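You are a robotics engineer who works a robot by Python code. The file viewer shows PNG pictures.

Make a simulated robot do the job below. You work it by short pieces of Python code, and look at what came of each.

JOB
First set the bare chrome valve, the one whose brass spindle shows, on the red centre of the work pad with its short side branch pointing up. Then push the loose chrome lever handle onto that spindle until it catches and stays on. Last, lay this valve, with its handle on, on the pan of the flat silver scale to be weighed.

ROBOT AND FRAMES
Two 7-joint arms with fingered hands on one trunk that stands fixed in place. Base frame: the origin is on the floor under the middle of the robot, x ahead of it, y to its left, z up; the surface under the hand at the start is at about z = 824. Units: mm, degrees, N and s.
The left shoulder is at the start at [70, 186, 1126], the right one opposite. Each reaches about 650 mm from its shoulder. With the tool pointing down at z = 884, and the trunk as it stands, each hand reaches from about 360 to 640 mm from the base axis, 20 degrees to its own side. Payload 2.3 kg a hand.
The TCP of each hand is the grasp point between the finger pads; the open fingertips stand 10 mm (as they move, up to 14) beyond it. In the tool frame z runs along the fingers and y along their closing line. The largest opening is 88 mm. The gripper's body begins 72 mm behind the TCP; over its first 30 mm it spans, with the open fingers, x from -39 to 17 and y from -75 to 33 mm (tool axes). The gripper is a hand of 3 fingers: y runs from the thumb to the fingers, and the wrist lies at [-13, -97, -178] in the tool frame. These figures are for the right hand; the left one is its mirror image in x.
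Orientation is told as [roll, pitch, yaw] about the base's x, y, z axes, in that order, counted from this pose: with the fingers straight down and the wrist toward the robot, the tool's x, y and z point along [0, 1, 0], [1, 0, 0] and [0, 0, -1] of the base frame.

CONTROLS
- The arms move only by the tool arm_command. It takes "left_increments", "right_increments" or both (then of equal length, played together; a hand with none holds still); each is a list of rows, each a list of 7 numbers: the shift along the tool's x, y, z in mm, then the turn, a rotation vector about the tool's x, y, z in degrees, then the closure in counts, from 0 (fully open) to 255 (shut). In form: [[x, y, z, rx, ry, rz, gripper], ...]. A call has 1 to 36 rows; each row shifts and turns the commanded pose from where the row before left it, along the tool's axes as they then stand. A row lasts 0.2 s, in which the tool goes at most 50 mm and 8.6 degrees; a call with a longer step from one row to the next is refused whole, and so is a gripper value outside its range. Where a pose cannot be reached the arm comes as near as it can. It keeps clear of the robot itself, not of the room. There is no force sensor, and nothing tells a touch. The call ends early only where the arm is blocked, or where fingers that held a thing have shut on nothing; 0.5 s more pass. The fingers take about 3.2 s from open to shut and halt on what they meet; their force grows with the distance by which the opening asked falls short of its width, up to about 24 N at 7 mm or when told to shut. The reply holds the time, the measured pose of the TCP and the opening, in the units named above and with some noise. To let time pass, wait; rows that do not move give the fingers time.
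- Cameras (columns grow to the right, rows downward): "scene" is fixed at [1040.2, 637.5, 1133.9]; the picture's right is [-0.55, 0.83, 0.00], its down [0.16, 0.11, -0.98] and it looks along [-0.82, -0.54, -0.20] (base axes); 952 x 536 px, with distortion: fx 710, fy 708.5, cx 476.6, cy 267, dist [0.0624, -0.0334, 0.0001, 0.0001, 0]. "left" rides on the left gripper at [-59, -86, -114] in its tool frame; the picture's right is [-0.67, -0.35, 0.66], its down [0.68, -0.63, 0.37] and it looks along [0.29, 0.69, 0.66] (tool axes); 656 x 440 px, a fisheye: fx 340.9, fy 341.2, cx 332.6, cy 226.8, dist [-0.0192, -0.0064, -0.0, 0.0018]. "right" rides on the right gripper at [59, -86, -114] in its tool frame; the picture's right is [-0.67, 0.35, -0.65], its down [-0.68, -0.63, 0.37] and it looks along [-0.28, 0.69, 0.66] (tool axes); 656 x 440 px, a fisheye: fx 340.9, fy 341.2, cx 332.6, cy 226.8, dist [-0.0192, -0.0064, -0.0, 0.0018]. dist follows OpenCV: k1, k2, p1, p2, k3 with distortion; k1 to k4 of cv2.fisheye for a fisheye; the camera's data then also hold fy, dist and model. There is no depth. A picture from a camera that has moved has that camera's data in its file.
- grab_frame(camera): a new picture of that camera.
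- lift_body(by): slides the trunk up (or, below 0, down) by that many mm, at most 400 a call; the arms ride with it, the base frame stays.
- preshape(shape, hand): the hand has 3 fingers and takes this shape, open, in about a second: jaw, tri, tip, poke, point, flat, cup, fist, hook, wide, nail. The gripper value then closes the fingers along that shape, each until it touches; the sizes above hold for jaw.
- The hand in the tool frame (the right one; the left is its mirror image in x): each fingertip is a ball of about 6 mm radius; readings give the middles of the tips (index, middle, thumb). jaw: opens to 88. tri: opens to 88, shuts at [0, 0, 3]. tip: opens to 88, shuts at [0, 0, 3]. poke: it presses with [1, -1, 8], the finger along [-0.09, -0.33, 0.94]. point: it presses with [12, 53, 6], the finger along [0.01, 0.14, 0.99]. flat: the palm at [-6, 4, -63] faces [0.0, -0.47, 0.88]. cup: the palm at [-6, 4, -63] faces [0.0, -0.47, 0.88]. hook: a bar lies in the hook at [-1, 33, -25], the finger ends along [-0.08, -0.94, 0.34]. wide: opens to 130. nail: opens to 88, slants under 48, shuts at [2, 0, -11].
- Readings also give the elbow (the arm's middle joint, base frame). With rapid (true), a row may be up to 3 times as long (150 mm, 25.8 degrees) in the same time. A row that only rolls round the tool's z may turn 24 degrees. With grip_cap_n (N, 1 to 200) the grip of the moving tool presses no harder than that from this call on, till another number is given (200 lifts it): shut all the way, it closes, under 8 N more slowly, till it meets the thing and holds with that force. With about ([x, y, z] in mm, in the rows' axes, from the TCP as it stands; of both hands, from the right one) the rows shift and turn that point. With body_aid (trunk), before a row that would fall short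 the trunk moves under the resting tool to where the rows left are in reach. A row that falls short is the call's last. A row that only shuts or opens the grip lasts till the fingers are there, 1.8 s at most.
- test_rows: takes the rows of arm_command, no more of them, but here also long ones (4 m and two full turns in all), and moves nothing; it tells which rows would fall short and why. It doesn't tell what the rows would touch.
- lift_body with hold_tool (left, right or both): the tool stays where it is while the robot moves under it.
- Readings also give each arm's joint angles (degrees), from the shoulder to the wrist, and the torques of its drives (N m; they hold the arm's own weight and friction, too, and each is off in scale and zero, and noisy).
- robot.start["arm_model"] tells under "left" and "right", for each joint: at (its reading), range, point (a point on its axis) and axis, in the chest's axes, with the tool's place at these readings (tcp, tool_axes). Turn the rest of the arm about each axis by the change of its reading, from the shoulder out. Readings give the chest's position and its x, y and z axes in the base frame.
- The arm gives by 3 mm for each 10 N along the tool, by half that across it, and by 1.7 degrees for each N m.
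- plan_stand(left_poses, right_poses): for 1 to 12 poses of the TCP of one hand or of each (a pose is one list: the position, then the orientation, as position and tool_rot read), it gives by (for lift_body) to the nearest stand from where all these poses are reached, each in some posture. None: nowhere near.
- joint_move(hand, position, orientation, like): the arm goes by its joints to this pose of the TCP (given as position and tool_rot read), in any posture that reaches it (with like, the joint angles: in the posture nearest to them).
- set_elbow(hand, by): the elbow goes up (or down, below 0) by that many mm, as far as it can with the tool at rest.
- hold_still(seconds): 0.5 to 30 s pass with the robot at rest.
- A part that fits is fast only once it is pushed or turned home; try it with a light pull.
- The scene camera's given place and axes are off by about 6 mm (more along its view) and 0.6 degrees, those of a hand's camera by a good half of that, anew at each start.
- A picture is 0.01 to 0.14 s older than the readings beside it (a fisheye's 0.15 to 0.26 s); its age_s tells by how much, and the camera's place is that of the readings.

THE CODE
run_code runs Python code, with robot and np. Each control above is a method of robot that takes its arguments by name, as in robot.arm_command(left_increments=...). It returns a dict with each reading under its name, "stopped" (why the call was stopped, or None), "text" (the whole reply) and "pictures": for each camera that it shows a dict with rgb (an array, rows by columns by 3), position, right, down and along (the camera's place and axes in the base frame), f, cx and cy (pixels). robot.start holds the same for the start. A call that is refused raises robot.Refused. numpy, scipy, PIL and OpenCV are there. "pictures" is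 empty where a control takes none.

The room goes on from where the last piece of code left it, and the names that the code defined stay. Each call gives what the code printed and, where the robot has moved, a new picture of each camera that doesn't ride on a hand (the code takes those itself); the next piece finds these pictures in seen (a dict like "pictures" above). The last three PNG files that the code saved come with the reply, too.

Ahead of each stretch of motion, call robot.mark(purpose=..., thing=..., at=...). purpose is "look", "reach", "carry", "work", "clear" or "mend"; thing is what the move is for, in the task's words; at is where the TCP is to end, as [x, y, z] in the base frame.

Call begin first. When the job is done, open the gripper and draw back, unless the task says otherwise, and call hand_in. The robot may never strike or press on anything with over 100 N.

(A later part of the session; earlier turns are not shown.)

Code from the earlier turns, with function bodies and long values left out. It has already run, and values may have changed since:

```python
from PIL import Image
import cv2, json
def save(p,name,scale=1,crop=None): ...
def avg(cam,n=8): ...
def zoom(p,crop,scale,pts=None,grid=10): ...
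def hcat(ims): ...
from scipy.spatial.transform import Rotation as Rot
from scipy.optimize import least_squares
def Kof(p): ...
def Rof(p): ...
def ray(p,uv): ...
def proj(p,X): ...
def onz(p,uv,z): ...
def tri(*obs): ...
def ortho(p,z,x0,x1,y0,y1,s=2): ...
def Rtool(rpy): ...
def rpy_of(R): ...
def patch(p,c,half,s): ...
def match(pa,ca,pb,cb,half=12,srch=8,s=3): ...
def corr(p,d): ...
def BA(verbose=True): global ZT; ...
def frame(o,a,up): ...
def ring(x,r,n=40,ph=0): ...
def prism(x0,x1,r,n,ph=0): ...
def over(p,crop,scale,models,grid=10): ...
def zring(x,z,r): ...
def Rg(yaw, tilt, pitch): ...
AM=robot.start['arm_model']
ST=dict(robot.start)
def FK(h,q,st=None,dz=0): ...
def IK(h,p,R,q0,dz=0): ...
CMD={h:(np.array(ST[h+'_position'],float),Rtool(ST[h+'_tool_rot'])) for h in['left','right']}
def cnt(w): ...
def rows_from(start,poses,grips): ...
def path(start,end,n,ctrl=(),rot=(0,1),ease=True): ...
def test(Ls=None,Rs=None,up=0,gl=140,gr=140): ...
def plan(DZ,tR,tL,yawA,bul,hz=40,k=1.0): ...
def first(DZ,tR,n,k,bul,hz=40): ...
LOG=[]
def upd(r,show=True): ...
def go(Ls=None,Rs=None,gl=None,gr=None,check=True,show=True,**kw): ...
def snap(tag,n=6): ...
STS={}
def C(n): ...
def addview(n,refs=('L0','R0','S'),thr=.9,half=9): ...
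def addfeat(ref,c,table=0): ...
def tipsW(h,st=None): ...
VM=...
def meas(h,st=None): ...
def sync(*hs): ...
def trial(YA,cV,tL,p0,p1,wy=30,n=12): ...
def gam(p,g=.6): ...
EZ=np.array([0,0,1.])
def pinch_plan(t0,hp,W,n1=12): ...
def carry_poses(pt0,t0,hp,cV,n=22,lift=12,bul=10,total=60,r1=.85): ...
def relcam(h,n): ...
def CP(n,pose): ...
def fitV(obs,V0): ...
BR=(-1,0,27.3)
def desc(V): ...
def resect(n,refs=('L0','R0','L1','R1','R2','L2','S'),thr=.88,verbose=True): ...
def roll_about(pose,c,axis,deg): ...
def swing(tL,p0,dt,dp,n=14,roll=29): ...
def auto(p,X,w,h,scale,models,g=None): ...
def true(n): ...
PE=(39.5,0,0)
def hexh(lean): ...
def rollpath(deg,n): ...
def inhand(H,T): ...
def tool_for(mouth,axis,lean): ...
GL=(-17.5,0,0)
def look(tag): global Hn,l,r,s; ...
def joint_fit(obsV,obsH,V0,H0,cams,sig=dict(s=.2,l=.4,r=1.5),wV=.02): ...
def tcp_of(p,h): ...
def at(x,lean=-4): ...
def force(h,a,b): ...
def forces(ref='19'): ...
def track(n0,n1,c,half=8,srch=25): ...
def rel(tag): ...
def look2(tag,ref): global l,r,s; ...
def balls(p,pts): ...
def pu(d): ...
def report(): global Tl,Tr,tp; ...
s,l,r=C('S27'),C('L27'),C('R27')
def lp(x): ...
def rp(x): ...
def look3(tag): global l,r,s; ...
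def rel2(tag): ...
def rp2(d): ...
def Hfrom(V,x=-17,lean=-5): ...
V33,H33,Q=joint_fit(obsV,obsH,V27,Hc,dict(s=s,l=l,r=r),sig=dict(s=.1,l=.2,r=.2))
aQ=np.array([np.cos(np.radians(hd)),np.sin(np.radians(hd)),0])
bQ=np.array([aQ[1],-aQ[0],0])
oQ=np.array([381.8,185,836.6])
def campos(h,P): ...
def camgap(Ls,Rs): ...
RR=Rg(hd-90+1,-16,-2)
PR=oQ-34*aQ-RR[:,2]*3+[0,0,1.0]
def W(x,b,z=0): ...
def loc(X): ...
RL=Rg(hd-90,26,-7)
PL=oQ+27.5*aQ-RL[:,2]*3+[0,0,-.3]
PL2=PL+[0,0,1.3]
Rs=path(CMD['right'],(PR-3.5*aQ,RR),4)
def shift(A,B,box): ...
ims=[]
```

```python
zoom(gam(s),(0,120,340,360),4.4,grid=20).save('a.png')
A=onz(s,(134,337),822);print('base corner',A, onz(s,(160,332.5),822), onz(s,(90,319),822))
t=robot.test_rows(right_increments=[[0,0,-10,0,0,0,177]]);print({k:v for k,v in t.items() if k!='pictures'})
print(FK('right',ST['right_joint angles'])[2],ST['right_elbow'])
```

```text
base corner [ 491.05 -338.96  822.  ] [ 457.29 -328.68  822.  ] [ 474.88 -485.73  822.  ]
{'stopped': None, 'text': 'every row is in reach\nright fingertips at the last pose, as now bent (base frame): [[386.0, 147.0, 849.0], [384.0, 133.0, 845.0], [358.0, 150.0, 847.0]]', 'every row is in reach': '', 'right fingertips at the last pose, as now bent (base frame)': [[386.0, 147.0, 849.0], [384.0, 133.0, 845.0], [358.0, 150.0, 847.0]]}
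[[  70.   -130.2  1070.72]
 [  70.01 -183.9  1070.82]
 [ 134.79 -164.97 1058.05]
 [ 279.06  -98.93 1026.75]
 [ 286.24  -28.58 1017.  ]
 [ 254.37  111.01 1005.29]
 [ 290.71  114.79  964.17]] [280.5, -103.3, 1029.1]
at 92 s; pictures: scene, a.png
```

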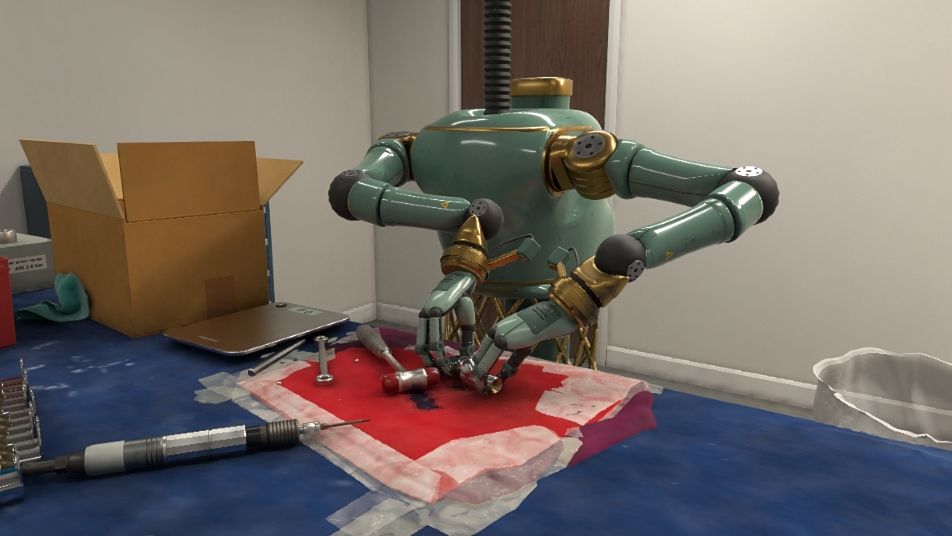

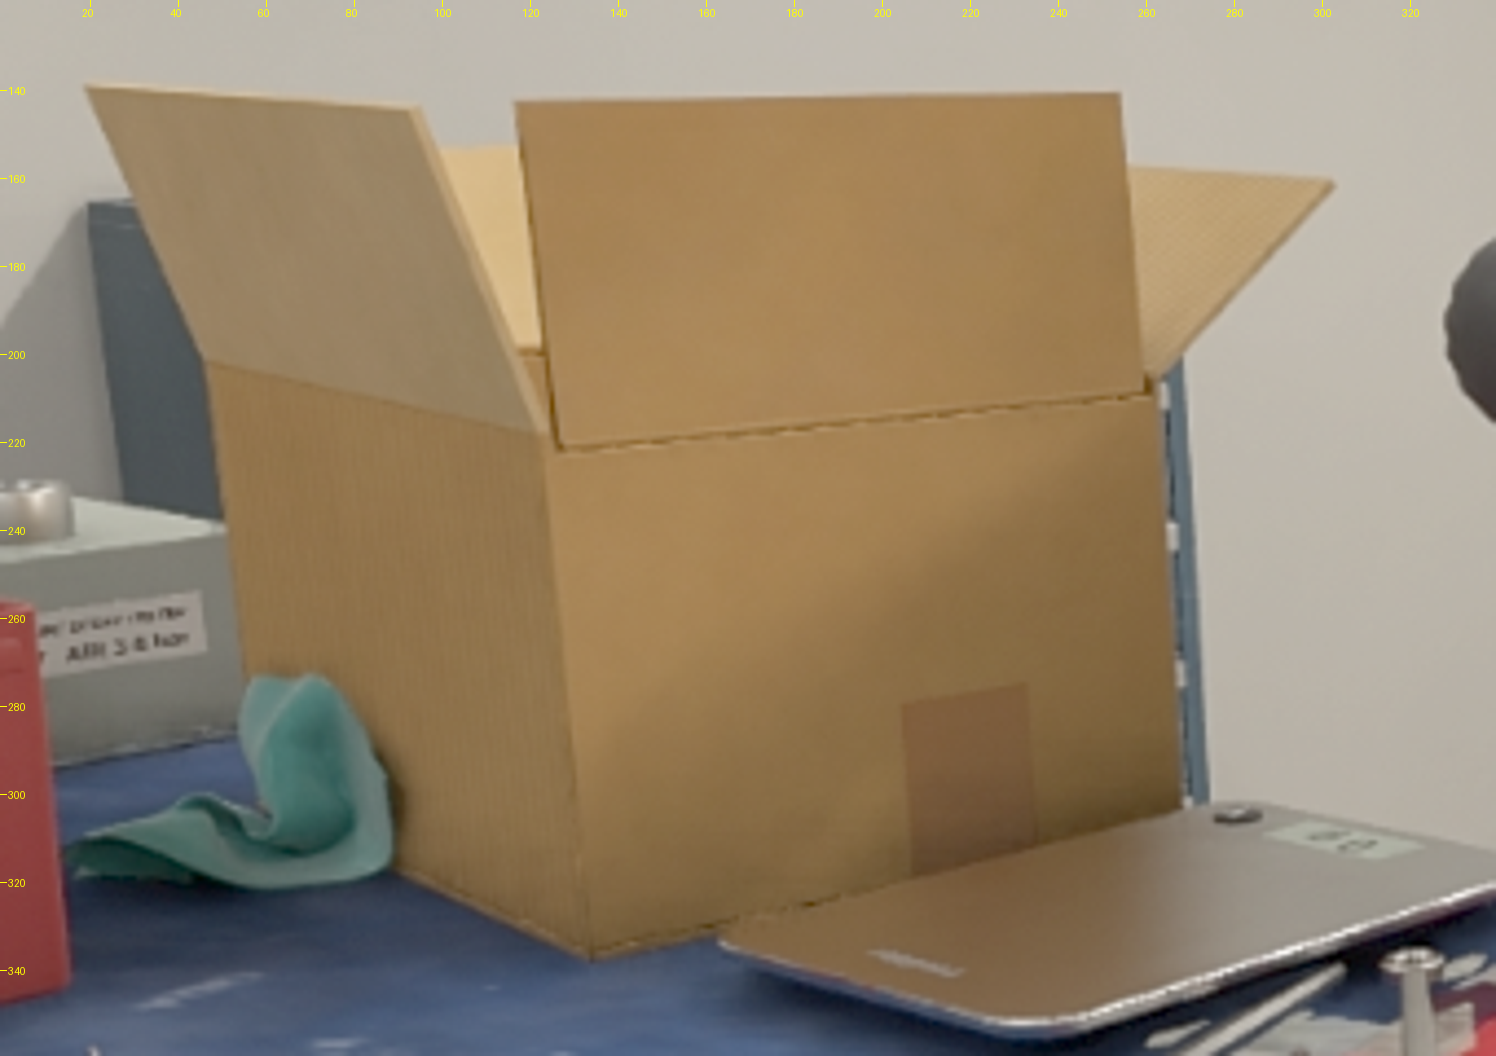

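```python
def onplane(c,uv,P,n):
    d=ray(c,uv);return c['position']+d*((P-c['position'])@n)/(d@n)
zt=min(np.arange(950,1050,.5),key=lambda z:np.linalg.norm(proj(s,np.r_[A[:2],z])[0]-(124,220)))
T1=np.r_[A[:2],zt];T2=onz(s,(262.5,207.5),zt);T3=onz(s,(46,201),zt);print(T1,T2,T3)
e1=(T2-T1)/np.linalg.norm(T2-T1);n1=np.cross(EZ,e1);print(e1,n1,(T3-T1)@e1)
F1=onplane(s,(117,142.5),T1+3*e1,e1);F2=onplane(s,(254,140.5),T2-3*e1,e1);F3=onplane(s,(303,161),T2,n1);print(F1,F2,F3)
def quad(a,b,c):return np.array([a+u*(b-a)+v*(c-a) for u in np.linspace(0,1,25) for v in np.linspace(0,1,25)])
BOX=np.vstack([quad(A,T1,A+T2-T1),quad(T1,T2,F1),quad(T2,F3,T2+T3-T1),quad(T2,T2+A-T1,T2+T3-T1)])
def armpts(q,dz=0):
    P=FK('right',q,dz=dz);j=P[2];return np.vstack([np.linspace(j[1],j[3],10),np.linspace(j[3],j[5],10),np.linspace(j[5],P[0],10)])
from scipy.spatial import cKDTree
KB=cKDTree(BOX)
def sim(h,ps,q=None,dz=0,show=True):
    q=np.array(ST[h+'_joint angles']) if q is None else q
    for i,(p,R) in enumerate(ps):
        q,e=IK(h,p,R,q,dz)
        if show and(i%3==2 or i==len(ps)-1):print(i,q.round(0),round(e,1),'elbow',FK(h,q,dz=dz)[2][3].round(0),'wrist',FK(h,q,dz=dz)[2][5].round(0),'box',KB.query(armpts(q,dz))[0].min().round(0) if h=='right' else '')
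    return q
# current valve pose
l,r,s=C('L36'),C('R36'),C('S36')
V=(V33[0]+[-0.8,-2.2,0.3],frame(oQ,aQ,np.cos(.5)*EZ+np.sin(.5)*bQ)[1])
hcat([over(gam(l),(300,170,540,330),3.3,[(V,VM)]),over(gam(r),(150,160,380,320),3.3,[(V,VM)])]).save('a.png')
for nm,c in (('l',l),('r',r),('s',s)):print(nm,[proj(c,V[0]+V[1]@np.array(X,float))[0].round(1).tolist() for X in (BR,PE,GL)])
G=V[0]+V[1]@np.array([-1,0,20.])
for yaw,tilt,pitch,yaw2 in[(75,5,0,0),(60,5,0,0),(75,5,0,25)]:
    Rp=Rg(yaw,tilt,pitch);Pp=G-Rp@np.array([-1.5,0,3])
    Rs=path(CMD['right'],(Pp,Rp),15,ctrl=[CMD['right'][0]+[0,0,70],Pp+[0,-10,55]],rot=(.15,.85))
    print(yaw,tilt,pitch,test(None,Rs,gr=170));q=sim('right',Rs)
    Re=Rg(yaw2,tilt,pitch);Pe=np.array([395,-190,Pp[2]+13])
    Rs2=path((Pp,Rp),(Pe,Re),18,ctrl=[Pp+[0,0,70],Pe+[0,0,60]],rot=(.15,.85));sim('right',Rs2,q);print(test(None,Rs+Rs2,gr=170))
```

```text
[ 491.05 -338.96  993.  ] [ 276.46 -306.07  993.  ] [ 433.07 -667.03  993.  ]
[-0.99  0.15  0.  ] [-0.15 -0.99  0.  ] 7.6183999888948515
[ 488.2  -337.76 1100.6 ] [ 278.24 -314.32 1100.53] [ 196.33 -293.79 1065.4 ]
l [[380.2, 208.7], [325.7, 303.4], [434.8, 245.1]]
r [[285.1, 192.4], [183.7, 191.3], [283.3, 263.3]]
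s [[464.7, 358.8], [496.3, 385.1], [464.1, 372.0]]
75 5 0 every row is in reach
2 [  82.  -16.   87.   85. -139.  -93.  120.] 0.0 elbow [ 281.  -97. 1041.] wrist [ 259.  114. 1032.] box 150.0
5 [  88.   -9.   88.   90. -134.  -78.   93.] 0.0 elbow [ 292. -125. 1064.] wrist [ 280.   87. 1055.] box 139.0
8 [  90.   -6.   88.   84. -120.  -59.   53.] 0.0 elbow [ 295. -137. 1071.] wrist [ 319.   74. 1064.] box 134.0
11 [  86.  -11.   91.   67. -101.  -54.    3.] 0.0 elbow [ 290. -119. 1057.] wrist [ 360.   82. 1056.] box 142.0
14 [  83.  -12.   90.   63. -102.  -51.    1.] 0.0 elbow [ 287. -112. 1045.] wrist [ 361.   87. 1035.] box 144.0
2 [  86.   -8.   91.   69. -101.  -54.    3.] 0.0 elbow [ 293. -129. 1057.] wrist [ 361.   72. 1058.] box 137.0
5 [  91.    7.   91.   93. -111.  -60.   31.] 0.0 elbow [ 300. -189. 1076.] wrist [ 338.   20. 1080.] box 107.0
8 [  93.   28.   91.  116. -118.  -72.   54.] 0.0 elbow [ 282. -272. 1084.] wrist [ 313.  -62. 1091.] box 34.0
11 [  93.   48.   90.  128. -122.  -79.   66.] 0.0 elbow [ 239. -339. 1081.] wrist [ 300. -135. 1085.] box 16.0
14 [  91.   58.   88.  130. -127.  -82.   73.] 0.0 elbow [ 210. -366. 1072.] wrist [ 298. -172. 1067.] box 11.0
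17 [  88.   62.   86.  130. -131.  -78.   72.] 0.0 elbow [ 199. -374. 1064.] wrist [ 298. -187. 1048.] box 5.0
every row is in reach
60 5 0 every row is in reach
2 [  82.  -16.   87.   85. -139.  -93.  120.] 0.0 elbow [ 281.  -97. 1041.] wrist [ 259.  114. 1032.] box 150.0
5 [  88.  -11.   88.   88. -134.  -81.   96.] 0.0 elbow [ 290. -116. 1063.] wrist [ 276.   96. 1057.] box 143.0
8 [  90.   -9.   88.   83. -125.  -66.   65.] 0.0 elbow [ 292. -124. 1072.] wrist [ 306.   88. 1065.] box 140.0
11 [  88.  -12.   88.   71. -112.  -57.   29.] 0.0 elbow [ 289. -114. 1064.] wrist [ 337.   92. 1056.] box 143.0
14 [  85.  -14.   86.   68. -114.  -54.   28.] 0.0 elbow [ 286. -108. 1052.] wrist [ 338.   98. 1035.] box 146.0
2 [  89.   -9.   88.   74. -112.  -57.   29.] 0.0 elbow [ 292. -124. 1065.] wrist [ 338.   83. 1058.] box 139.0
5 [  93.    4.   89.   95. -117.  -66.   48.] 0.0 elbow [ 300. -179. 1082.] wrist [ 323.   33. 1080.] box 113.0
8 [  95.   26.   90.  116. -120.  -76.   63.] 0.0 elbow [ 285. -262. 1090.] wrist [ 307.  -51. 1091.] box 44.0
11 [  95.   47.   88.  128. -122.  -80.   70.] 0.0 elbow [ 243. -335. 1086.] wrist [ 299. -130. 1085.] box 20.0
14 [  93.   58.   86.  130. -127.  -81.   74.] 0.0 elbow [ 210. -366. 1076.] wrist [ 298. -172. 1067.] box 13.0
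17 [  90.   62.   84.  130. -131.  -77.   73.] 0.0 elbow [ 199. -374. 1068.] wrist [ 298. -187. 1048.] box 6.0
every row is in reach
75 5 0 every row is in reach
2 [  82.  -16.   87.   85. -139.  -93.  120.] 0.0 elbow [ 281.  -97. 1041.] wrist [ 259.  114. 1032.] box 150.0
5 [  88.   -9.   88.   90. -134.  -78.   93.] 0.0 elbow [ 292. -125. 1064.] wrist [ 280.   87. 1055.] box 139.0
8 [  90.   -6.   88.   84. -120.  -59.   53.] 0.0 elbow [ 295. -137. 1071.] wrist [ 319.   74. 1064.] box 134.0
11 [  86.  -11.   91.   67. -101.  -54.    3.] 0.0 elbow [ 290. -119. 1057.] wrist [ 360.   82. 1056.] box 142.0
14 [  83.  -12.   90.   63. -102.  -51.    1.] 0.0 elbow [ 287. -112. 1045.] wrist [ 361.   87. 1035.] box 144.0
2 [  86.   -8.   91.   69. -101.  -54.    3.] 0.0 elbow [ 293. -129. 1057.] wrist [ 361.   72. 1058.] box 137.0
5 [  91.    8.   92.   91. -107.  -58.   22.] 0.0 elbow [ 300. -192. 1074.] wrist [ 346.   15. 1080.] box 106.0
8 [  93.   31.   92.  114. -112.  -64.   36.] 0.0 elbow [ 277. -284. 1081.] wrist [ 327.  -78. 1091.] box 22.0
11 [  92.   55.   92.  125. -114.  -65.   39.] 0.0 elbow [ 221. -357. 1076.] wrist [ 313. -166. 1085.] box 11.0
14 [  89.   67.   90.  127. -118.  -63.   40.] 0.0 elbow [ 181. -385. 1069.] wrist [ 306. -214. 1067.] box 6.0
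17 [  86.   70.   88.  126. -120.  -58.   38.] 0.0 elbow [ 170. -391. 1063.] wrist [ 306. -228. 1048.] box 4.0
every row is in reach
at 92 s; pictures: scene, a.png
```

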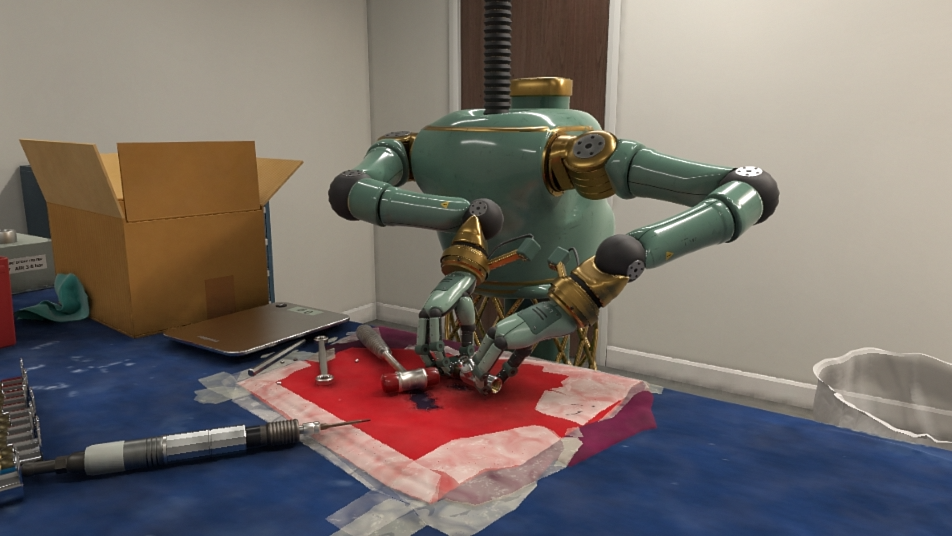

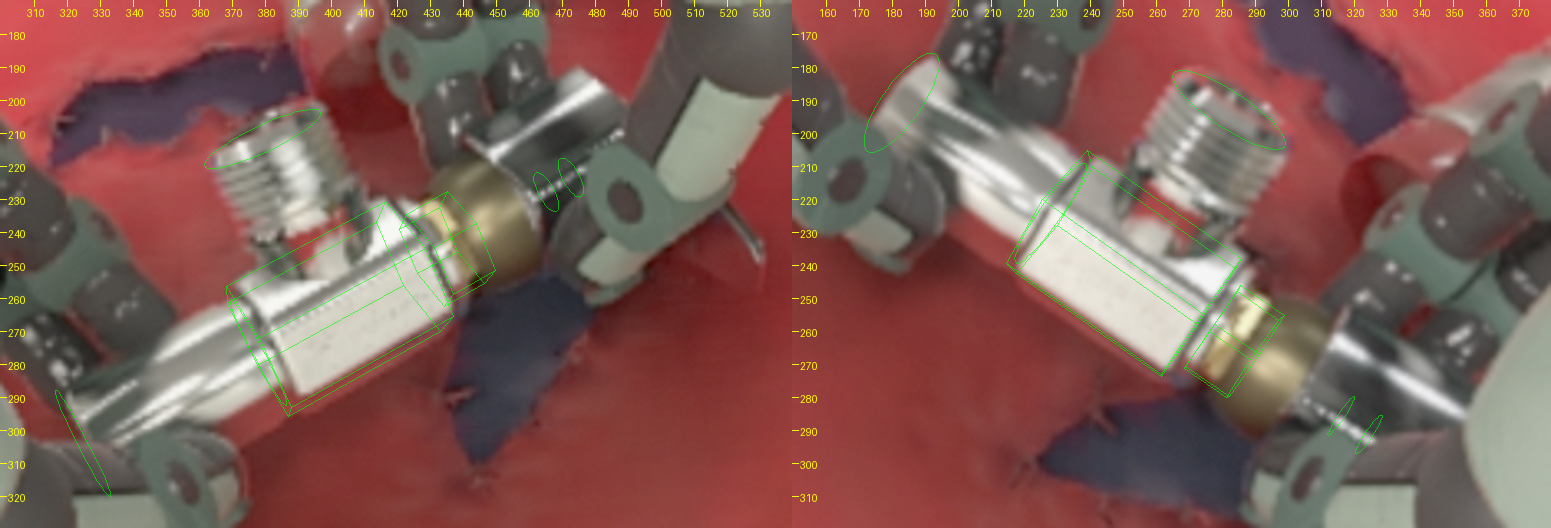

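```python
def swiv(h,q,st=None,dz=0):
    j=FK(h,q,st,dz)[2];a=j[5]-j[1];a/=np.linalg.norm(a);e=j[3]-j[1];e-=a*(e@a);u=EZ-a*a[2];u/=np.linalg.norm(u)
    o=np.cross(a,u)*(1 if h=='right' else -1)
    return round(float(np.degrees(np.arctan2(e@u,e@o))))
for g in LOG:
    print(g.get('t'),g['chest position'][2],[(np.round(g[h+'_position']).astype(int).tolist(),np.round(g[h+'_tool_rot']).astype(int).tolist(),swiv(h,g[h+'_joint angles'],g),np.round(g[h+'_joint angles']).astype(int).tolist()) for h in('left','right')])
print(robot.start['text'][:1500]);print([k for k in robot.start])
```

```text
1.3 1072.1 [([277, 362, 1061], [0, 0, 0], 120, [158, -11, -81, 116, -117, 75, 81]), ([436, 37, 992], [0, 0, 0], 70, [145, -9, 47, 87, 117, 48, -102])]
5.9 1072.2 [([376, 514, 874], [6, 0, -22], 120, [118, 42, -52, 55, -105, 69, 64]), ([370, 164, 878], [5, 0, 90], 61, [113, -22, 41, 57, 7, -40, -62])]
7.5 1071.3 [([377, 518, 835], [5, 0, -20], 121, [108, 46, -45, 49, -103, 67, 65]), ([372, 167, 838], [5, 0, 90], 54, [104, -22, 42, 53, -2, -37, -60])]
9.6 1071.3 [([378, 514, 834], [4, 0, -20], 121, [109, 46, -45, 50, -102, 67, 64]), ([372, 165, 839], [5, 1, 90], 54, [104, -22, 42, 53, -2, -38, -59])]
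13.0 1071.8 [([381, 326, 884], [5, 0, -13], 111, [140, 7, -40, 119, -77, 43, 42]), ([374, 102, 897], [5, 0, 45], 68, [135, -12, 42, 99, -81, -11, 66])]
13.9 1072.0 [([382, 326, 882], [5, 0, -13], 111, [140, 7, -41, 119, -77, 43, 42]), ([374, 103, 896], [5, 0, 45], 68, [135, -12, 43, 99, -81, -11, 65])]
18.5 1071.1 [([386, 350, 862], [40, 0, 52], 116, [119, -14, -22, 92, -43, -41, 74]), ([384, -30, 891], [5, 0, -5], 63, [139, 2, 41, 123, -112, -43, 133])]
19.9 1071.1 [([386, 352, 837], [40, 0, 52], 118, [114, -15, -23, 90, -43, -40, 77]), ([384, -30, 890], [5, 0, -5], 63, [139, 1, 41, 123, -112, -43, 133])]
21.9 1071.1 [([386, 352, 837], [40, 0, 52], 118, [114, -15, -23, 90, -43, -40, 77]), ([384, -30, 890], [5, 0, -5], 63, [139, 2, 41, 123, -112, -43, 133])]
28.8 1071.5 [([382, 169, 861], [-20, 0, 77], 6, [90, 35, 78, 127, -123, -114, 173]), ([384, -30, 890], [5, 0, -5], 64, [139, 2, 41, 123, -111, -42, 133])]
31.3 1071.5 [([381, 170, 855], [-20, 0, 77], 6, [89, 35, 76, 126, -124, -113, 174]), ([384, -30, 890], [5, 0, -5], 64, [139, 2, 41, 123, -111, -42, 133])]
35.2 1069.7 [([386, 208, 885], [-12, 7, -13], 5, [106, 74, 72, 119, -96, -54, 38]), ([384, -30, 890], [5, 0, -5], 64, [139, 2, 41, 123, -111, -42, 132])]
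36.1 1069.7 [([386, 208, 885], [-12, 7, -13], 5, [106, 74, 72, 119, -96, -54, 38]), ([384, -30, 890], [5, 0, -5], 64, [139, 2, 41, 123, -111, -42, 132])]
39.8 1070.8 [([384, 194, 842], [-11, 7, -13], 9, [95, 71, 72, 120, -109, -48, 46]), ([384, -30, 890], [5, 0, -5], 64, [139, 2, 40, 123, -112, -42, 133])]
40.6 1070.8 [([384, 194, 842], [-11, 7, -13], 9, [95, 71, 72, 120, -109, -48, 46]), ([384, -30, 890], [5, 0, -5], 64, [139, 2, 40, 123, -112, -42, 133])]
44.6 1072.1 [([380, 197, 841], [-12, -20, -13], 8, [5, 84, 147, 133, -165, -27, 73]), ([357, 109, 845], [7, -6, -2], 40, [111, -19, 60, 100, -119, -71, 136])]
48.1 1072.6 [([380, 197, 841], [-12, -20, -13], 8, [5, 84, 147, 133, -165, -27, 73]), ([365, 137, 846], [3, -9, -5], 17, [93, -23, 71, 85, -129, -89, 121])]
50.6 1072.5 [([381, 197, 841], [-12, -20, -13], 8, [5, 84, 147, 133, -165, -27, 73]), ([362, 124, 841], [9, -4, -12], 14, [92, -18, 73, 90, -128, -89, 129])]
53.1 1072.5 [([380, 197, 841], [-12, -20, -13], 8, [5, 84, 147, 133, -165, -27, 73]), ([363, 123, 840], [8, -4, -14], 14, [91, -18, 73, 88, -127, -90, 129])]
55.4 1072.5 [([381, 197, 841], [-12, -20, -13], 8, [5, 84, 147, 133, -165, -27, 73]), ([364, 131, 842], [4, -2, -11], 15, [92, -22, 74, 81, -123, -88, 121])]
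57.1 1069.9 [([382, 196, 842], [-12, -20, -13], 8, [5, 84, 147, 133, -164, -27, 73]), ([367, 134, 841], [4, -2, -12], 13, [91, -23, 75, 78, -124, -89, 119])]
58.4 1070.1 [([381, 198, 842], [-12, -20, -13], 8, [5, 84, 147, 133, -164, -27, 73]), ([368, 140, 841], [4, -2, -12], 0, [83, -23, 82, 76, -133, -95, 113])]
59.8 1071.6 [([381, 198, 842], [-12, -21, -13], 8, [5, 84, 147, 133, -164, -27, 73]), ([369, 143, 842], [4, -2, -12], -11, [76, -23, 88, 74, -142, -99, 107])]
63.8 1072.1 [([380, 196, 842], [-12, -20, -13], 8, [5, 84, 147, 133, -164, -27, 73]), ([359, 100, 841], [24, 0, 8], -5, [77, 11, 84, 112, -146, -71, 111])]
66.6 1071.0 [([381, 197, 843], [-12, -21, -13], 8, [5, 84, 147, 133, -164, -26, 73]), ([364, 118, 841], [24, 0, 8], -5, [78, 7, 84, 106, -145, -70, 110])]
68.5 1070.5 [([381, 196, 843], [-12, -21, -13], 8, [5, 84, 147, 133, -164, -26, 73]), ([367, 123, 840], [24, 0, 8], -6, [77, 6, 85, 104, -145, -70, 109])]
70.2 1070.5 [([381, 197, 843], [-12, -21, -13], 8, [5, 84, 147, 133, -164, -27, 73]), ([366, 128, 840], [24, 0, 8], -6, [77, 4, 85, 103, -145, -70, 109])]
75.5 1070.9 [([381, 238, 840], [-6, 1, 2], -2, [47, 78, 122, 128, -129, -62, 60]), ([371, 121, 838], [24, 0, 8], -5, [77, 6, 84, 104, -145, -69, 109])]
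78.4 1070.3 [([374, 236, 839], [-5, -2, -7], 2, [45, 82, 120, 130, -130, -52, 53]), ([370, 126, 839], [14, -6, -5], -1, [80, -9, 80, 97, -145, -89, 120])]
80.0 1071.8 [([375, 233, 838], [-5, -2, -6], 2, [45, 82, 120, 131, -131, -53, 54]), ([370, 127, 838], [14, -6, -5], -1, [80, -10, 80, 96, -145, -89, 120])]
81.8 1072.7 [([374, 234, 838], [-4, -2, -6], 1, [46, 82, 120, 131, -132, -54, 55]), ([371, 129, 838], [14, -6, -5], -1, [80, -10, 80, 96, -145, -89, 120])]
83.5 1072.2 [([373, 234, 838], [-4, -2, -6], 1, [46, 81, 120, 131, -132, -55, 55]), ([373, 130, 838], [14, -6, -5], -1, [80, -9, 80, 95, -146, -88, 119])]
85.4 1072.1 [([375, 238, 838], [-5, -2, -7], 2, [46, 83, 120, 130, -130, -52, 52]), ([368, 123, 839], [14, -6, -5], 0, [81, -8, 80, 98, -145, -89, 120])]
89.0 1072.1 [([389, 212, 838], [-26, -6, -15], 7, [45, 82, 116, 113, -84, -27, 11]), ([372, 152, 841], [16, -2, -14], -2, [80, -17, 82, 84, -140, -90, 124])]
90.9 1070.9 [([388, 214, 838], [-26, -6, -15], 7, [45, 82, 116, 113, -84, -27, 11]), ([374, 152, 840], [16, -2, -14], -2, [80, -17, 82, 84, -140, -90, 124])]
92.3 1070.8 [([388, 213, 839], [-26, -6, -15], 7, [45, 82, 116, 113, -84, -27, 11]), ([372, 149, 840], [16, -2, -14], -4, [79, -16, 83, 86, -142, -91, 123])]
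t: 0.0
left_position: [277.6, 362.0, 1115.6]
left_tool_rot: [0.2, 0.1, -0.2]
left_width: 87.4
left_shape: jaw
left_fingertips: [[-4.9, 49.0, 2.2], [8.6, 49.5, 3.1], [0.3, -49.9, 1.4]]
left_joint angles: [158.5, -11.0, -80.7, 116.2, -117.0, 74.8, 80.8]
left_joint torques: [3.0, -1.73, -1.14, -1.96, 0.37, 0.03, 0.0]
left_elbow: [157.8, 165.0, 1342.5]
right_position: [436.4, 35.7, 1046.0]
right_tool_rot: [-0.1, 0.0, -0.1]
right_width: 87.5
right_shape: jaw
right_fingertips: [[5.0, 49.0, 1.9], [-9.2, 50.2, 3.3], [-0.1, -50.2, 1.3]]
right_joint angles: [144.9, -8.9, 46.6, 87.3, 116.8, 47.6, -101.4]
right_joint torques: [5.09, 2.18, 0.81, -2.28, -0.25, -0.13, 0.04]
right_elbow: [212.8, -131.7, 1299.0]
trunk travel left (down, up): [-684.0, 156.0]
chest position: [4.5, 2.1, 1126.7]
chest axes: [[1.0, -0.0002, -0.0037], [0.0002, 1.0, -0.002], [0.0037, 0.002, 1.0]]
['stopped', 'text', 't', 'left_position', 'left_tool_rot', 'left_width', 'left_shape', 'left_fingertips', 'left_joint angles', 'left_joint torques', 'left_elbow', 'right_position', 'right_tool_rot', 'right_width', 'right_shape', 'right_fingertips', 'right_joint angles', 'right_joint torques', 'right_elbow', 'trunk travel left (down, up)', 'chest position', 'chest axes', 'pictures', 'arm_model']
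at 92 s; pictures: none, as the robot has not moved
```

```python
def swf(h,q,dz=0):
    j=FK(h,q,None,dz)[2];a=j[5]-j[1];a/=np.linalg.norm(a);e=j[3]-j[1];e-=a*(e@a);u=EZ-a*a[2];u/=np.linalg.norm(u)
    o=np.cross(a,u)*(1 if h=='right' else -1);return np.degrees(np.arctan2(e@u,e@o))
def IKs(h,p,R,q0,sw,dz=0):
    rg=np.array(AM[h]['range']);q=np.array(q0,float)
    for t in np.linspace(swf(h,q,dz),sw,8):
        def f(x):
            P_,R_2,_=FK(h,x,dz=dz);return np.r_[P_-p,3*np.degrees(Rot.from_matrix(R_2@R.T).as_rotvec()),.3*(swf(h,x,dz)-t)]
        q=least_squares(f,np.clip(q,rg[:,0]+.1,rg[:,1]-.1),bounds=(rg[:,0],rg[:,1])).x
    return q
yaw,tilt=75,3
Rp=Rg(yaw,tilt,0);Pp=G-Rp@np.array([-1.5,0,3])
Rs=path(CMD['right'],(Pp,Rp),15,ctrl=[CMD['right'][0]+[0,0,70],Pp+[0,-10,55]],rot=(.15,.85))
qp=sim('right',Rs,show=False)
for sw in(35,45,55):
  q0=IKs('right',Pp,Rp,qp,sw);print('sw',sw,q0.round(0),'elbow rise',FK('right',q0)[2][3][2]-FK('right',qp)[2][3][2])
  for yaw2 in(0,-20):
    Re=Rg(yaw2,tilt,0);Pe=np.array([395,-185,Pp[2]+13])
    Rs2=path((Pp,Rp),(Pe,Re),24,ctrl=[Pp+[0,0,60],Pe+[0,0,50]],rot=(.15,.85))
    q=q0;out=[];dq=[]
    for p,R in Rs2:
        q1,e=IK('right',p,R,q);dq.append(np.abs(q1-q).max());q=q1;out.append((KB.query(armpts(q))[0].min(),q[5],swf('right',q)))
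    out=np.array(out);print('  yaw2',yaw2,'box',out[:,0].min().round(0),'q6',out[:,1].max().round(0),'sw end',out[-1,2].round(0),'max dq',round(max(dq)),q.round(0))
```

```text
sw 35 [102. -18.  60.  61. -61. -31.  -7.] elbow rise 62.34685895573716
  yaw2 0 box 119.0 q6 26.0 sw end 111.0 max dq 9 [143. -17. -11. 130. -31.  26.  40.]
  yaw2 -20 box 138.0 q6 15.0 sw end 105.0 max dq 15 [145. -17.  -2. 128.  23.  15.   8.]
sw 45 [107. -20.  53.  61. -46. -27. -13.] elbow rise 74.5561309858092
  yaw2 0 box 119.0 q6 23.0 sw end 102.0 max dq 7 [145. -10.  -7. 130. -19.  23.  23.]
  yaw2 -20 box 138.0 q6 15.0 sw end 105.0 max dq 15 [145. -17.  -2. 128.  23.  15.   8.]
sw 55 [110. -23.  47.  61. -31. -24. -22.] elbow rise 83.67360619493684
  yaw2 0 box 119.0 q6 22.0 sw end 96.0 max dq 7 [145.  -4.  -4. 130.  -7.  22.   8.]
  yaw2 -20 box 138.0 q6 15.0 sw end 105.0 max dq 15 [145. -17.  -2. 128.  23.  15.   8.]
at 92 s; pictures: none, as the robot has not moved
```

```python
def IK3(h,p,R,q0,q3=None,dz=0):
    rg=np.array(AM[h]['range']);q=np.array(q0,float)
    for t in([q[2]] if q3 is None else np.linspace(q[2],q3,8)):
        def f(x):
            P_,R_2,_=FK(h,x,dz=dz);return np.r_[P_-p,3*np.degrees(Rot.from_matrix(R_2@R.T).as_rotvec()),.1*(x[2]-t)]
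        q=least_squares(f,np.clip(q,rg[:,0]+.1,rg[:,1]-.1),bounds=(rg[:,0],rg[:,1])).x
    return q
for dz in(0,80):
 for q3 in(60,50,42):
  q0=IK3('right',Pp,Rp,qp,q3,dz);print('dz',dz,'q3',q3,q0.round(0),'sw',round(swf('right',q0,dz)),'elbow z',FK('right',q0,dz=dz)[2][3][2].round())
  for yaw2,xe,ye in((0,395,-185),(-25,395,-185),(-25,405,-175)):
    Re=Rg(yaw2,tilt,0);Pe=np.array([xe,ye,Pp[2]+13])
    Rs2=path((Pp,Rp),(Pe,Re),24,ctrl=[Pp+[0,0,50],Pe+[0,0,40]],rot=(.1,.75))
    q=q0;out=[];dq=[]
    for p,R in Rs2:
        q1=IK3('right',p,R,q,None,dz);dq.append(np.abs(q1-q).max());q=q1;out.append((KB.query(armpts(q,dz))[0].min(),q[5],swf('right',q,dz)))
    out=np.array(out);print('  ',yaw2,xe,ye,'box',out[:,0].min().round(0),'q6',out[:,1].max().round(0),'sw end',out[-1,2].round(0),'max dq',round(max(dq)),q.round(0))
```

```text
dz 0 q3 60 [103. -18.  60.  61. -60. -31.  -7.] sw 35 elbow z 1105.0
   0 395 -185 box 34.0 q6 -29.0 sw end 15.0 max dq 14 [ 110.   58.   60.  130. -129.  -66.   81.]
   -25 395 -185 box 25.0 q6 -29.0 sw end 20.0 max dq 17 [ 110.   46.   60.  127. -123.  -83.  109.]
   -25 405 -175 box 25.0 q6 -29.0 sw end 21.0 max dq 17 [ 110.   42.   60.  123. -122.  -82.  110.]
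dz 0 q3 50 [108. -22.  50.  61. -39. -25. -17.] sw 49 elbow z 1121.0
   0 395 -185 box 34.0 q6 -20.0 sw end 22.0 max dq 17 [ 119.   55.   50.  130. -128.  -62.   85.]
   -25 395 -185 box 38.0 q6 -21.0 sw end 28.0 max dq 21 [ 119.   42.   50.  127. -121.  -76.  113.]
   -25 405 -175 box 44.0 q6 -21.0 sw end 30.0 max dq 21 [ 118.   38.   50.  123. -119.  -75.  114.]
dz 0 q3 42 [110. -23.  47.  61. -32. -24. -22.] sw 54 elbow z 1126.0
   0 395 -185 box 35.0 q6 -17.0 sw end 24.0 max dq 20 [ 121.   54.   47.  130. -128.  -60.   87.]
   -25 395 -185 box 44.0 q6 -18.0 sw end 31.0 max dq 23 [ 121.   40.   47.  127. -120.  -74.  115.]
   -25 405 -175 box 51.0 q6 -18.0 sw end 33.0 max dq 22 [ 121.   36.   47.  123. -118.  -72.  115.]
dz 80 q3 60 [ 85. -20.  60.  51. -73. -28.  -9.] sw 24 elbow z 1119.0
   0 395 -185 box 29.0 q6 -27.0 sw end 17.0 max dq 16 [  91.   55.   60.  123. -148.  -62.   89.]
   -25 395 -185 box 31.0 q6 -27.0 sw end 18.0 max dq 20 [  92.   44.   60.  120. -140.  -80.  115.]
   -25 405 -175 box 37.0 q6 -27.0 sw end 19.0 max dq 20 [  92.   40.   60.  117. -138.  -79.  115.]
dz 80 q3 50 [ 89. -23.  50.  51. -56. -23. -15.] sw 37 elbow z 1133.0
   0 395 -185 box 31.0 q6 -19.0 sw end 24.0 max dq 20 [  99.   52.   50.  123. -148.  -59.   95.]
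   -25 395 -185 box 48.0 q6 -20.0 sw end 27.0 max dq 25 [  99.   40.   50.  120. -138.  -75.  120.]
   -25 405 -175 box 57.0 q6 -20.0 sw end 28.0 max dq 25 [ 100.   36.   50.  117. -135.  -74.  121.]
dz 80 q3 42 [ 89. -23.  50.  51. -55. -23. -15.] sw 38 elbow z 1134.0
   0 395 -185 box 31.0 q6 -19.0 sw end 24.0 max dq 21 [  99.   52.   50.  123. -148.  -59.   96.]
   -25 395 -185 box 49.0 q6 -19.0 sw end 27.0 max dq 25 [ 100.   40.   50.  120. -137.  -75.  121.]
   -25 405 -175 box 58.0 q6 -20.0 sw end 28.0 max dq 25 [ 100.   36.   50.  117. -135.  -74.  121.]
at 92 s; pictures: none, as the robot has not moved
```

```python
q=np.array(ST['right_joint angles'])
for p,R in Rs:q=IK3('right',p,R,q)
qp=q;print('pinch',qp.round(0))
qa=IK3('right',Pp+[0,-10,55],Rp,qp);print('lifted',qa.round(0))
for yaw2 in(15,0,-15):
  for q3 in(30,20,10):
    Re=Rg(yaw2,tilt,0);Pe=np.array([395,-188,Pp[2]+13])
    qb=IK3('right',Pe+[0,0,35],Re,[121,40,47,127,-120,-74,115],q3);qe=IK3('right',Pe,Re,qb)
    tr=[FK('right',qa+(qb-qa)*u) for u in np.linspace(0,1,11)]
    up=Rp.T@EZ
    print(yaw2,q3,qb.round(0),'sw',round(swf('right',qb)),'box',min(KB.query(armpts(qa+(qb-qa)*u))[0].min() for u in np.linspace(0,1,11)).round(),KB.query(armpts(qe))[0].min().round(),'mid',tr[5][0].round(0),'minz',min(t[0][2] for t in tr).round(),'max tilt',max(np.degrees(np.arccos(min(1,(t[1]@up)[2]))) for t in tr).round())
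print('two-stage')
for ym,yawm in((40,30),(0,15)):
  Pm=np.array([392,ym,Pp[2]+50]);Rm=Rg(yawm,tilt,0)
  q=qp
  for p,R in path((Pp,Rp),(Pm,Rm),10):q=IK3('right',p,R,q)
  print(ym,q.round(0),KB.query(armpts(q))[0].min().round(),FK('right',q)[2][3].round())
  for q3 in(30,20):
    q2=IK3('right',Pm,Rm,q,q3);print('  ',q2.round(0),FK('right',q2)[2][3].round())
    o=[]
    for p,R in path((Pm,Rm),(Pe,Rg(-10,tilt,0)),12,ctrl=[Pe+[0,0,40]]):q2=IK3('right',p,R,q2);o.append(KB.query(armpts(q2))[0].min())
    print('     end',q2.round(0),min(o).round())
```

```text
pinch [ 88. -13.  83.  61. -91. -46.  -1.]
lifted [ 99. -10.  83.  66. -82. -49.  -0.]
15 30 [ 142.   53.   30.  128. -114.  -41.   65.] sw 31 box 44.0 33.0 mid [471. -59. 923.] minz 905.0 max tilt 16.0
15 20 [ 148.   45.   20.  128. -115.  -32.   71.] sw 42 box 54.0 40.0 mid [474. -50. 922.] minz 905.0 max tilt 17.0
15 10 [ 153.   32.   10.  128. -123.  -20.   87.] sw 57 box 69.0 57.0 mid [476. -31. 916.] minz 905.0 max tilt 19.0
0 30 [ 142.   45.   30.  130. -117.  -49.   88.] sw 38 box 63.0 45.0 mid [459. -47. 915.] minz 905.0 max tilt 14.0
0 20 [ 148.   35.   20.  130. -119.  -38.   96.] sw 50 box 80.0 64.0 mid [460. -34. 912.] minz 905.0 max tilt 16.0
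0 10 [ 153.   21.   10.  130. -126.  -25.  112.] sw 67 box 99.0 88.0 mid [459. -11. 904.] minz 902.0 max tilt 16.0
-15 30 [ 142.   35.   30.  129. -113.  -54.  107.] sw 46 box 86.0 67.0 mid [443. -29. 906.] minz 904.0 max tilt 13.0
-15 20 [ 148.   24.   20.  129. -112.  -42.  114.] sw 60 box 109.0 94.0 mid [441. -13. 900.] minz 900.0 max tilt 13.0
-15 10 [ 152.    9.   10.  129. -116.  -27.  125.] sw 78 box 130.0 122.0 mid [434.  12. 887.] minz 887.0 max tilt 13.0
two-stage
40 [ 100.   15.   83.  108. -118.  -70.   70.] 85.0 [ 294. -222. 1109.]
   [150. -20.  30. 108. -98.  -5. 101.] [ 193.  -93. 1243.]
     end [ 134.   38.   30.  129. -126.  -54.  109.] 59.0
   [ 151.  -23.   28.  108. -106.   -2.  111.] [ 186.  -84. 1242.]
     end [ 135.   36.   28.  129. -126.  -52.  110.] 62.0
0 [ 101.   20.   83.  114. -120.  -80.   84.] 68.0 [ 290. -239. 1109.]
   [152. -17.  30. 114. -99. -14. 112.] [ 190. -105. 1251.]
     end [ 134.   38.   30.  129. -126.  -54.  109.] 60.0
   [ 155.  -23.   26.  114. -101.   -7.  118.] [ 176.  -85. 1249.]
     end [ 136.   35.   26.  129. -126.  -50.  112.] 67.0
at 92 s; pictures: none, as the robot has not moved
```

```python
G=V[0]+V[1]@np.array([-1,0,20.5])
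Rp=Rg(75,0,0);Pp=G-Rp@np.array([-1.5,0,3])
PLe=np.array([390,335,915.]);RLe=Rg(-10,15,-5)
Rs=[CMD['right']]+path(CMD['right'],(Pp,Rp),18,ctrl=[CMD['right'][0]+[0,0,62],Pp+[0,-10,45],Pp+[0,0,35]],rot=(.1,.82))
Ls=[CMD['left']]+path(CMD['left'],(PLe,RLe),13,ctrl=[CMD['left'][0]+30*aQ+25*EZ],rot=(.2,1))
Ls+=[Ls[-1]]*(len(Rs)-len(Ls))
print(camgap(Ls,Rs),test(Ls,Rs,gl=177,gr=170),np.abs(np.linalg.norm(np.array(rows_from(CMD['right'],Rs,[0]*len(Rs)))[:,3:6],axis=1)).max())
tr_=np.array([[5,20.5,3],[-9,20.5,3],[0,-20.5,2]])
for b in Rs:print(loc(b[0]+tr_@b[1].T).round(0).tolist())
```

```text
[42, 45, 50, 59, 69, 80, 94, 108, 125, 143, 161, 179, 197, 212, 219, 219, 220, 221, 222] every row is in reach 8.618396987382798
[[-32.0, 20.0, 3.0], [-46.0, 21.0, -1.0], [-38.0, -21.0, 1.0]]
[[-32.0, 20.0, 11.0], [-46.0, 21.0, 7.0], [-38.0, -20.0, 9.0]]
[[-32.0, 21.0, 19.0], [-45.0, 21.0, 15.0], [-37.0, -20.0, 17.0]]
[[-30.0, 21.0, 28.0], [-43.0, 22.0, 24.0], [-37.0, -20.0, 26.0]]
[[-25.0, 21.0, 36.0], [-39.0, 23.0, 33.0], [-38.0, -19.0, 34.0]]
[[-21.0, 20.0, 43.0], [-33.0, 25.0, 40.0], [-38.0, -17.0, 41.0]]
[[-15.0, 20.0, 49.0], [-27.0, 26.0, 46.0], [-37.0, -15.0, 46.0]]
[[-9.0, 19.0, 53.0], [-21.0, 27.0, 51.0], [-36.0, -12.0, 50.0]]
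[[-4.0, 18.0, 55.0], [-14.0, 27.0, 53.0], [-35.0, -10.0, 53.0]]
[[1.0, 16.0, 56.0], [-7.0, 27.0, 54.0], [-33.0, -6.0, 53.0]]
[[6.0, 14.0, 55.0], [-1.0, 26.0, 54.0], [-32.0, -3.0, 53.0]]
[[10.0, 11.0, 52.0], [4.0, 24.0, 51.0], [-30.0, 0.0, 51.0]]
[[13.0, 9.0, 48.0], [9.0, 22.0, 48.0], [-28.0, 3.0, 48.0]]
[[14.0, 6.0, 44.0], [13.0, 20.0, 43.0], [-27.0, 6.0, 44.0]]
[[15.0, 4.0, 38.0], [15.0, 18.0, 38.0], [-26.0, 9.0, 39.0]]
[[16.0, 4.0, 33.0], [16.0, 18.0, 33.0], [-25.0, 9.0, 34.0]]
[[17.0, 4.0, 27.0], [17.0, 18.0, 27.0], [-24.0, 8.0, 28.0]]
[[17.0, 4.0, 22.0], [17.0, 18.0, 22.0], [-24.0, 8.0, 23.0]]
[[17.0, 4.0, 18.0], [17.0, 18.0, 18.0], [-24.0, 8.0, 19.0]]
at 92 s; pictures: scene
```

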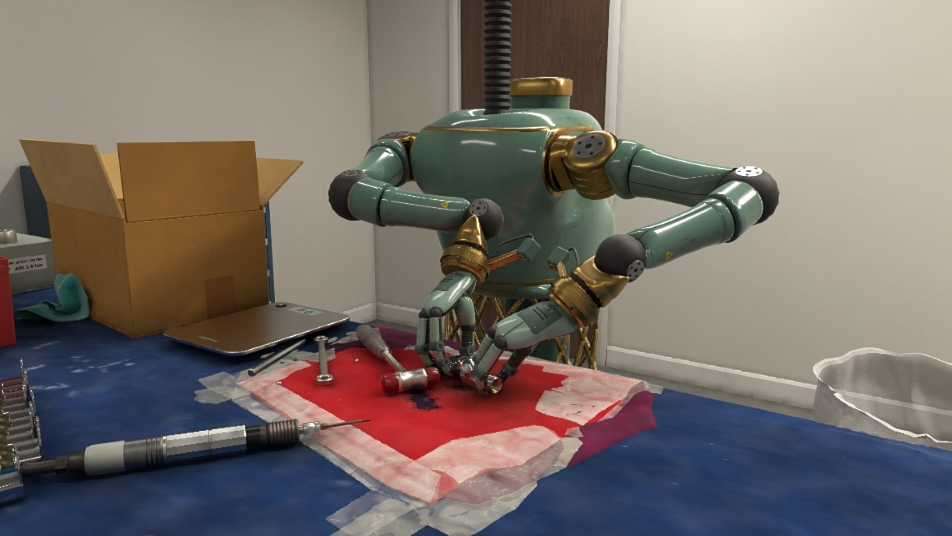

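```python
Rs=[CMD['right']]+path(CMD['right'],(Pp,Rp),18,ctrl=[CMD['right'][0]+[0,0,56],Pp+[0,-10,34],Pp+[0,0,30]],rot=(.08,.86))
Ls=[CMD['left']]+path(CMD['left'],(PLe,RLe),12,ctrl=[CMD['left'][0]+30*aQ+25*EZ],rot=(.2,1))
Rs+=[Rs[-1]];Ls+=[Ls[-1]]*(len(Rs)-len(Ls))
robot.mark(purpose='reach',thing='valve with its handle on, by the side branch',at=Pp.round(1).tolist())
go(Ls,Rs,gl=177,gr=170)
snap('37',3);resect('R37');resect('L37');s,l,r=C('S37'),C('L37'),C('R37')
print(true('R37')[0]-CMD['right'][0])
auto(r,V[0],130,110,5,[(V,VM)],g=.7).save('a.png')
hcat([auto(l,V[0],70,60,5.5,[(V,VM)],g=.7),auto(s,V[0],50,45,7.5,[(V,VM)],g=.7)]).save('b.png')
for nm,c in (('l',l),('r',r),('s',s)):print(nm,[proj(c,V[0]+V[1]@np.array(X,float))[0].round(1).tolist() for X in (BR,PE,GL)])
```

```text
t 97.5 stopped None chest [4.7, 4.5, 1072.3]
left [390.4, 334.4, 915.1] [-15.0, -4.5, -9.7] w 26.5 err [ 0.4 -0.6  0.1] [0.09 0.49 0.3 ] 
   q [56.3, 95.3, 122.3, 103.1, -70.1, -46.8, -3.8] tq [2.99, 3.08, 3.15, 0.17, 0.2, 0.31, -0.01] 
   tips [[-5.9, 19.3, 4.8], [8.7, 19.6, 3.0], [0.1, -19.7, 2.9]]
right [390.0, 180.7, 857.9] [0.4, -0.1, 74.9] w 27.4 err [0.78 0.97 0.25] [ 0.2   0.36 -0.1 ] 
   q [84.2, -12.0, 88.7, 60.2, -92.7, -49.7, -3.3] tq [6.64, -0.78, 2.54, 0.49, 0.02, 0.29, 0.08] 
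   tips [[5.7, 20.8, 2.9], [-8.8, 20.4, 2.9], [0.6, -21.3, 2.6]]
{"left joints allow a turn about the tool's z of": [80.0, -170.0], "right joints allow a turn about the tool's z of": [50.0, -20.0]}
R37 16 [ 0.27  0.02  0.06 -0.04  0.04 -0.04] rms px 0.3415128862310013
L37 15 [-0.6  -0.66  0.12 -0.07 -0.06 -0.02] rms px 0.43109744686582596
[1.62 0.74 0.19]
l [[549.6, 161.6], [520.5, 225.6], [577.2, 184.5]]
r [[329.2, 286.6], [311.0, 227.3], [262.4, 307.9]]
s [[464.7, 358.8], [496.3, 385.1], [464.1, 372.0]]
at 97 s; pictures: scene, a.png, b.png
```

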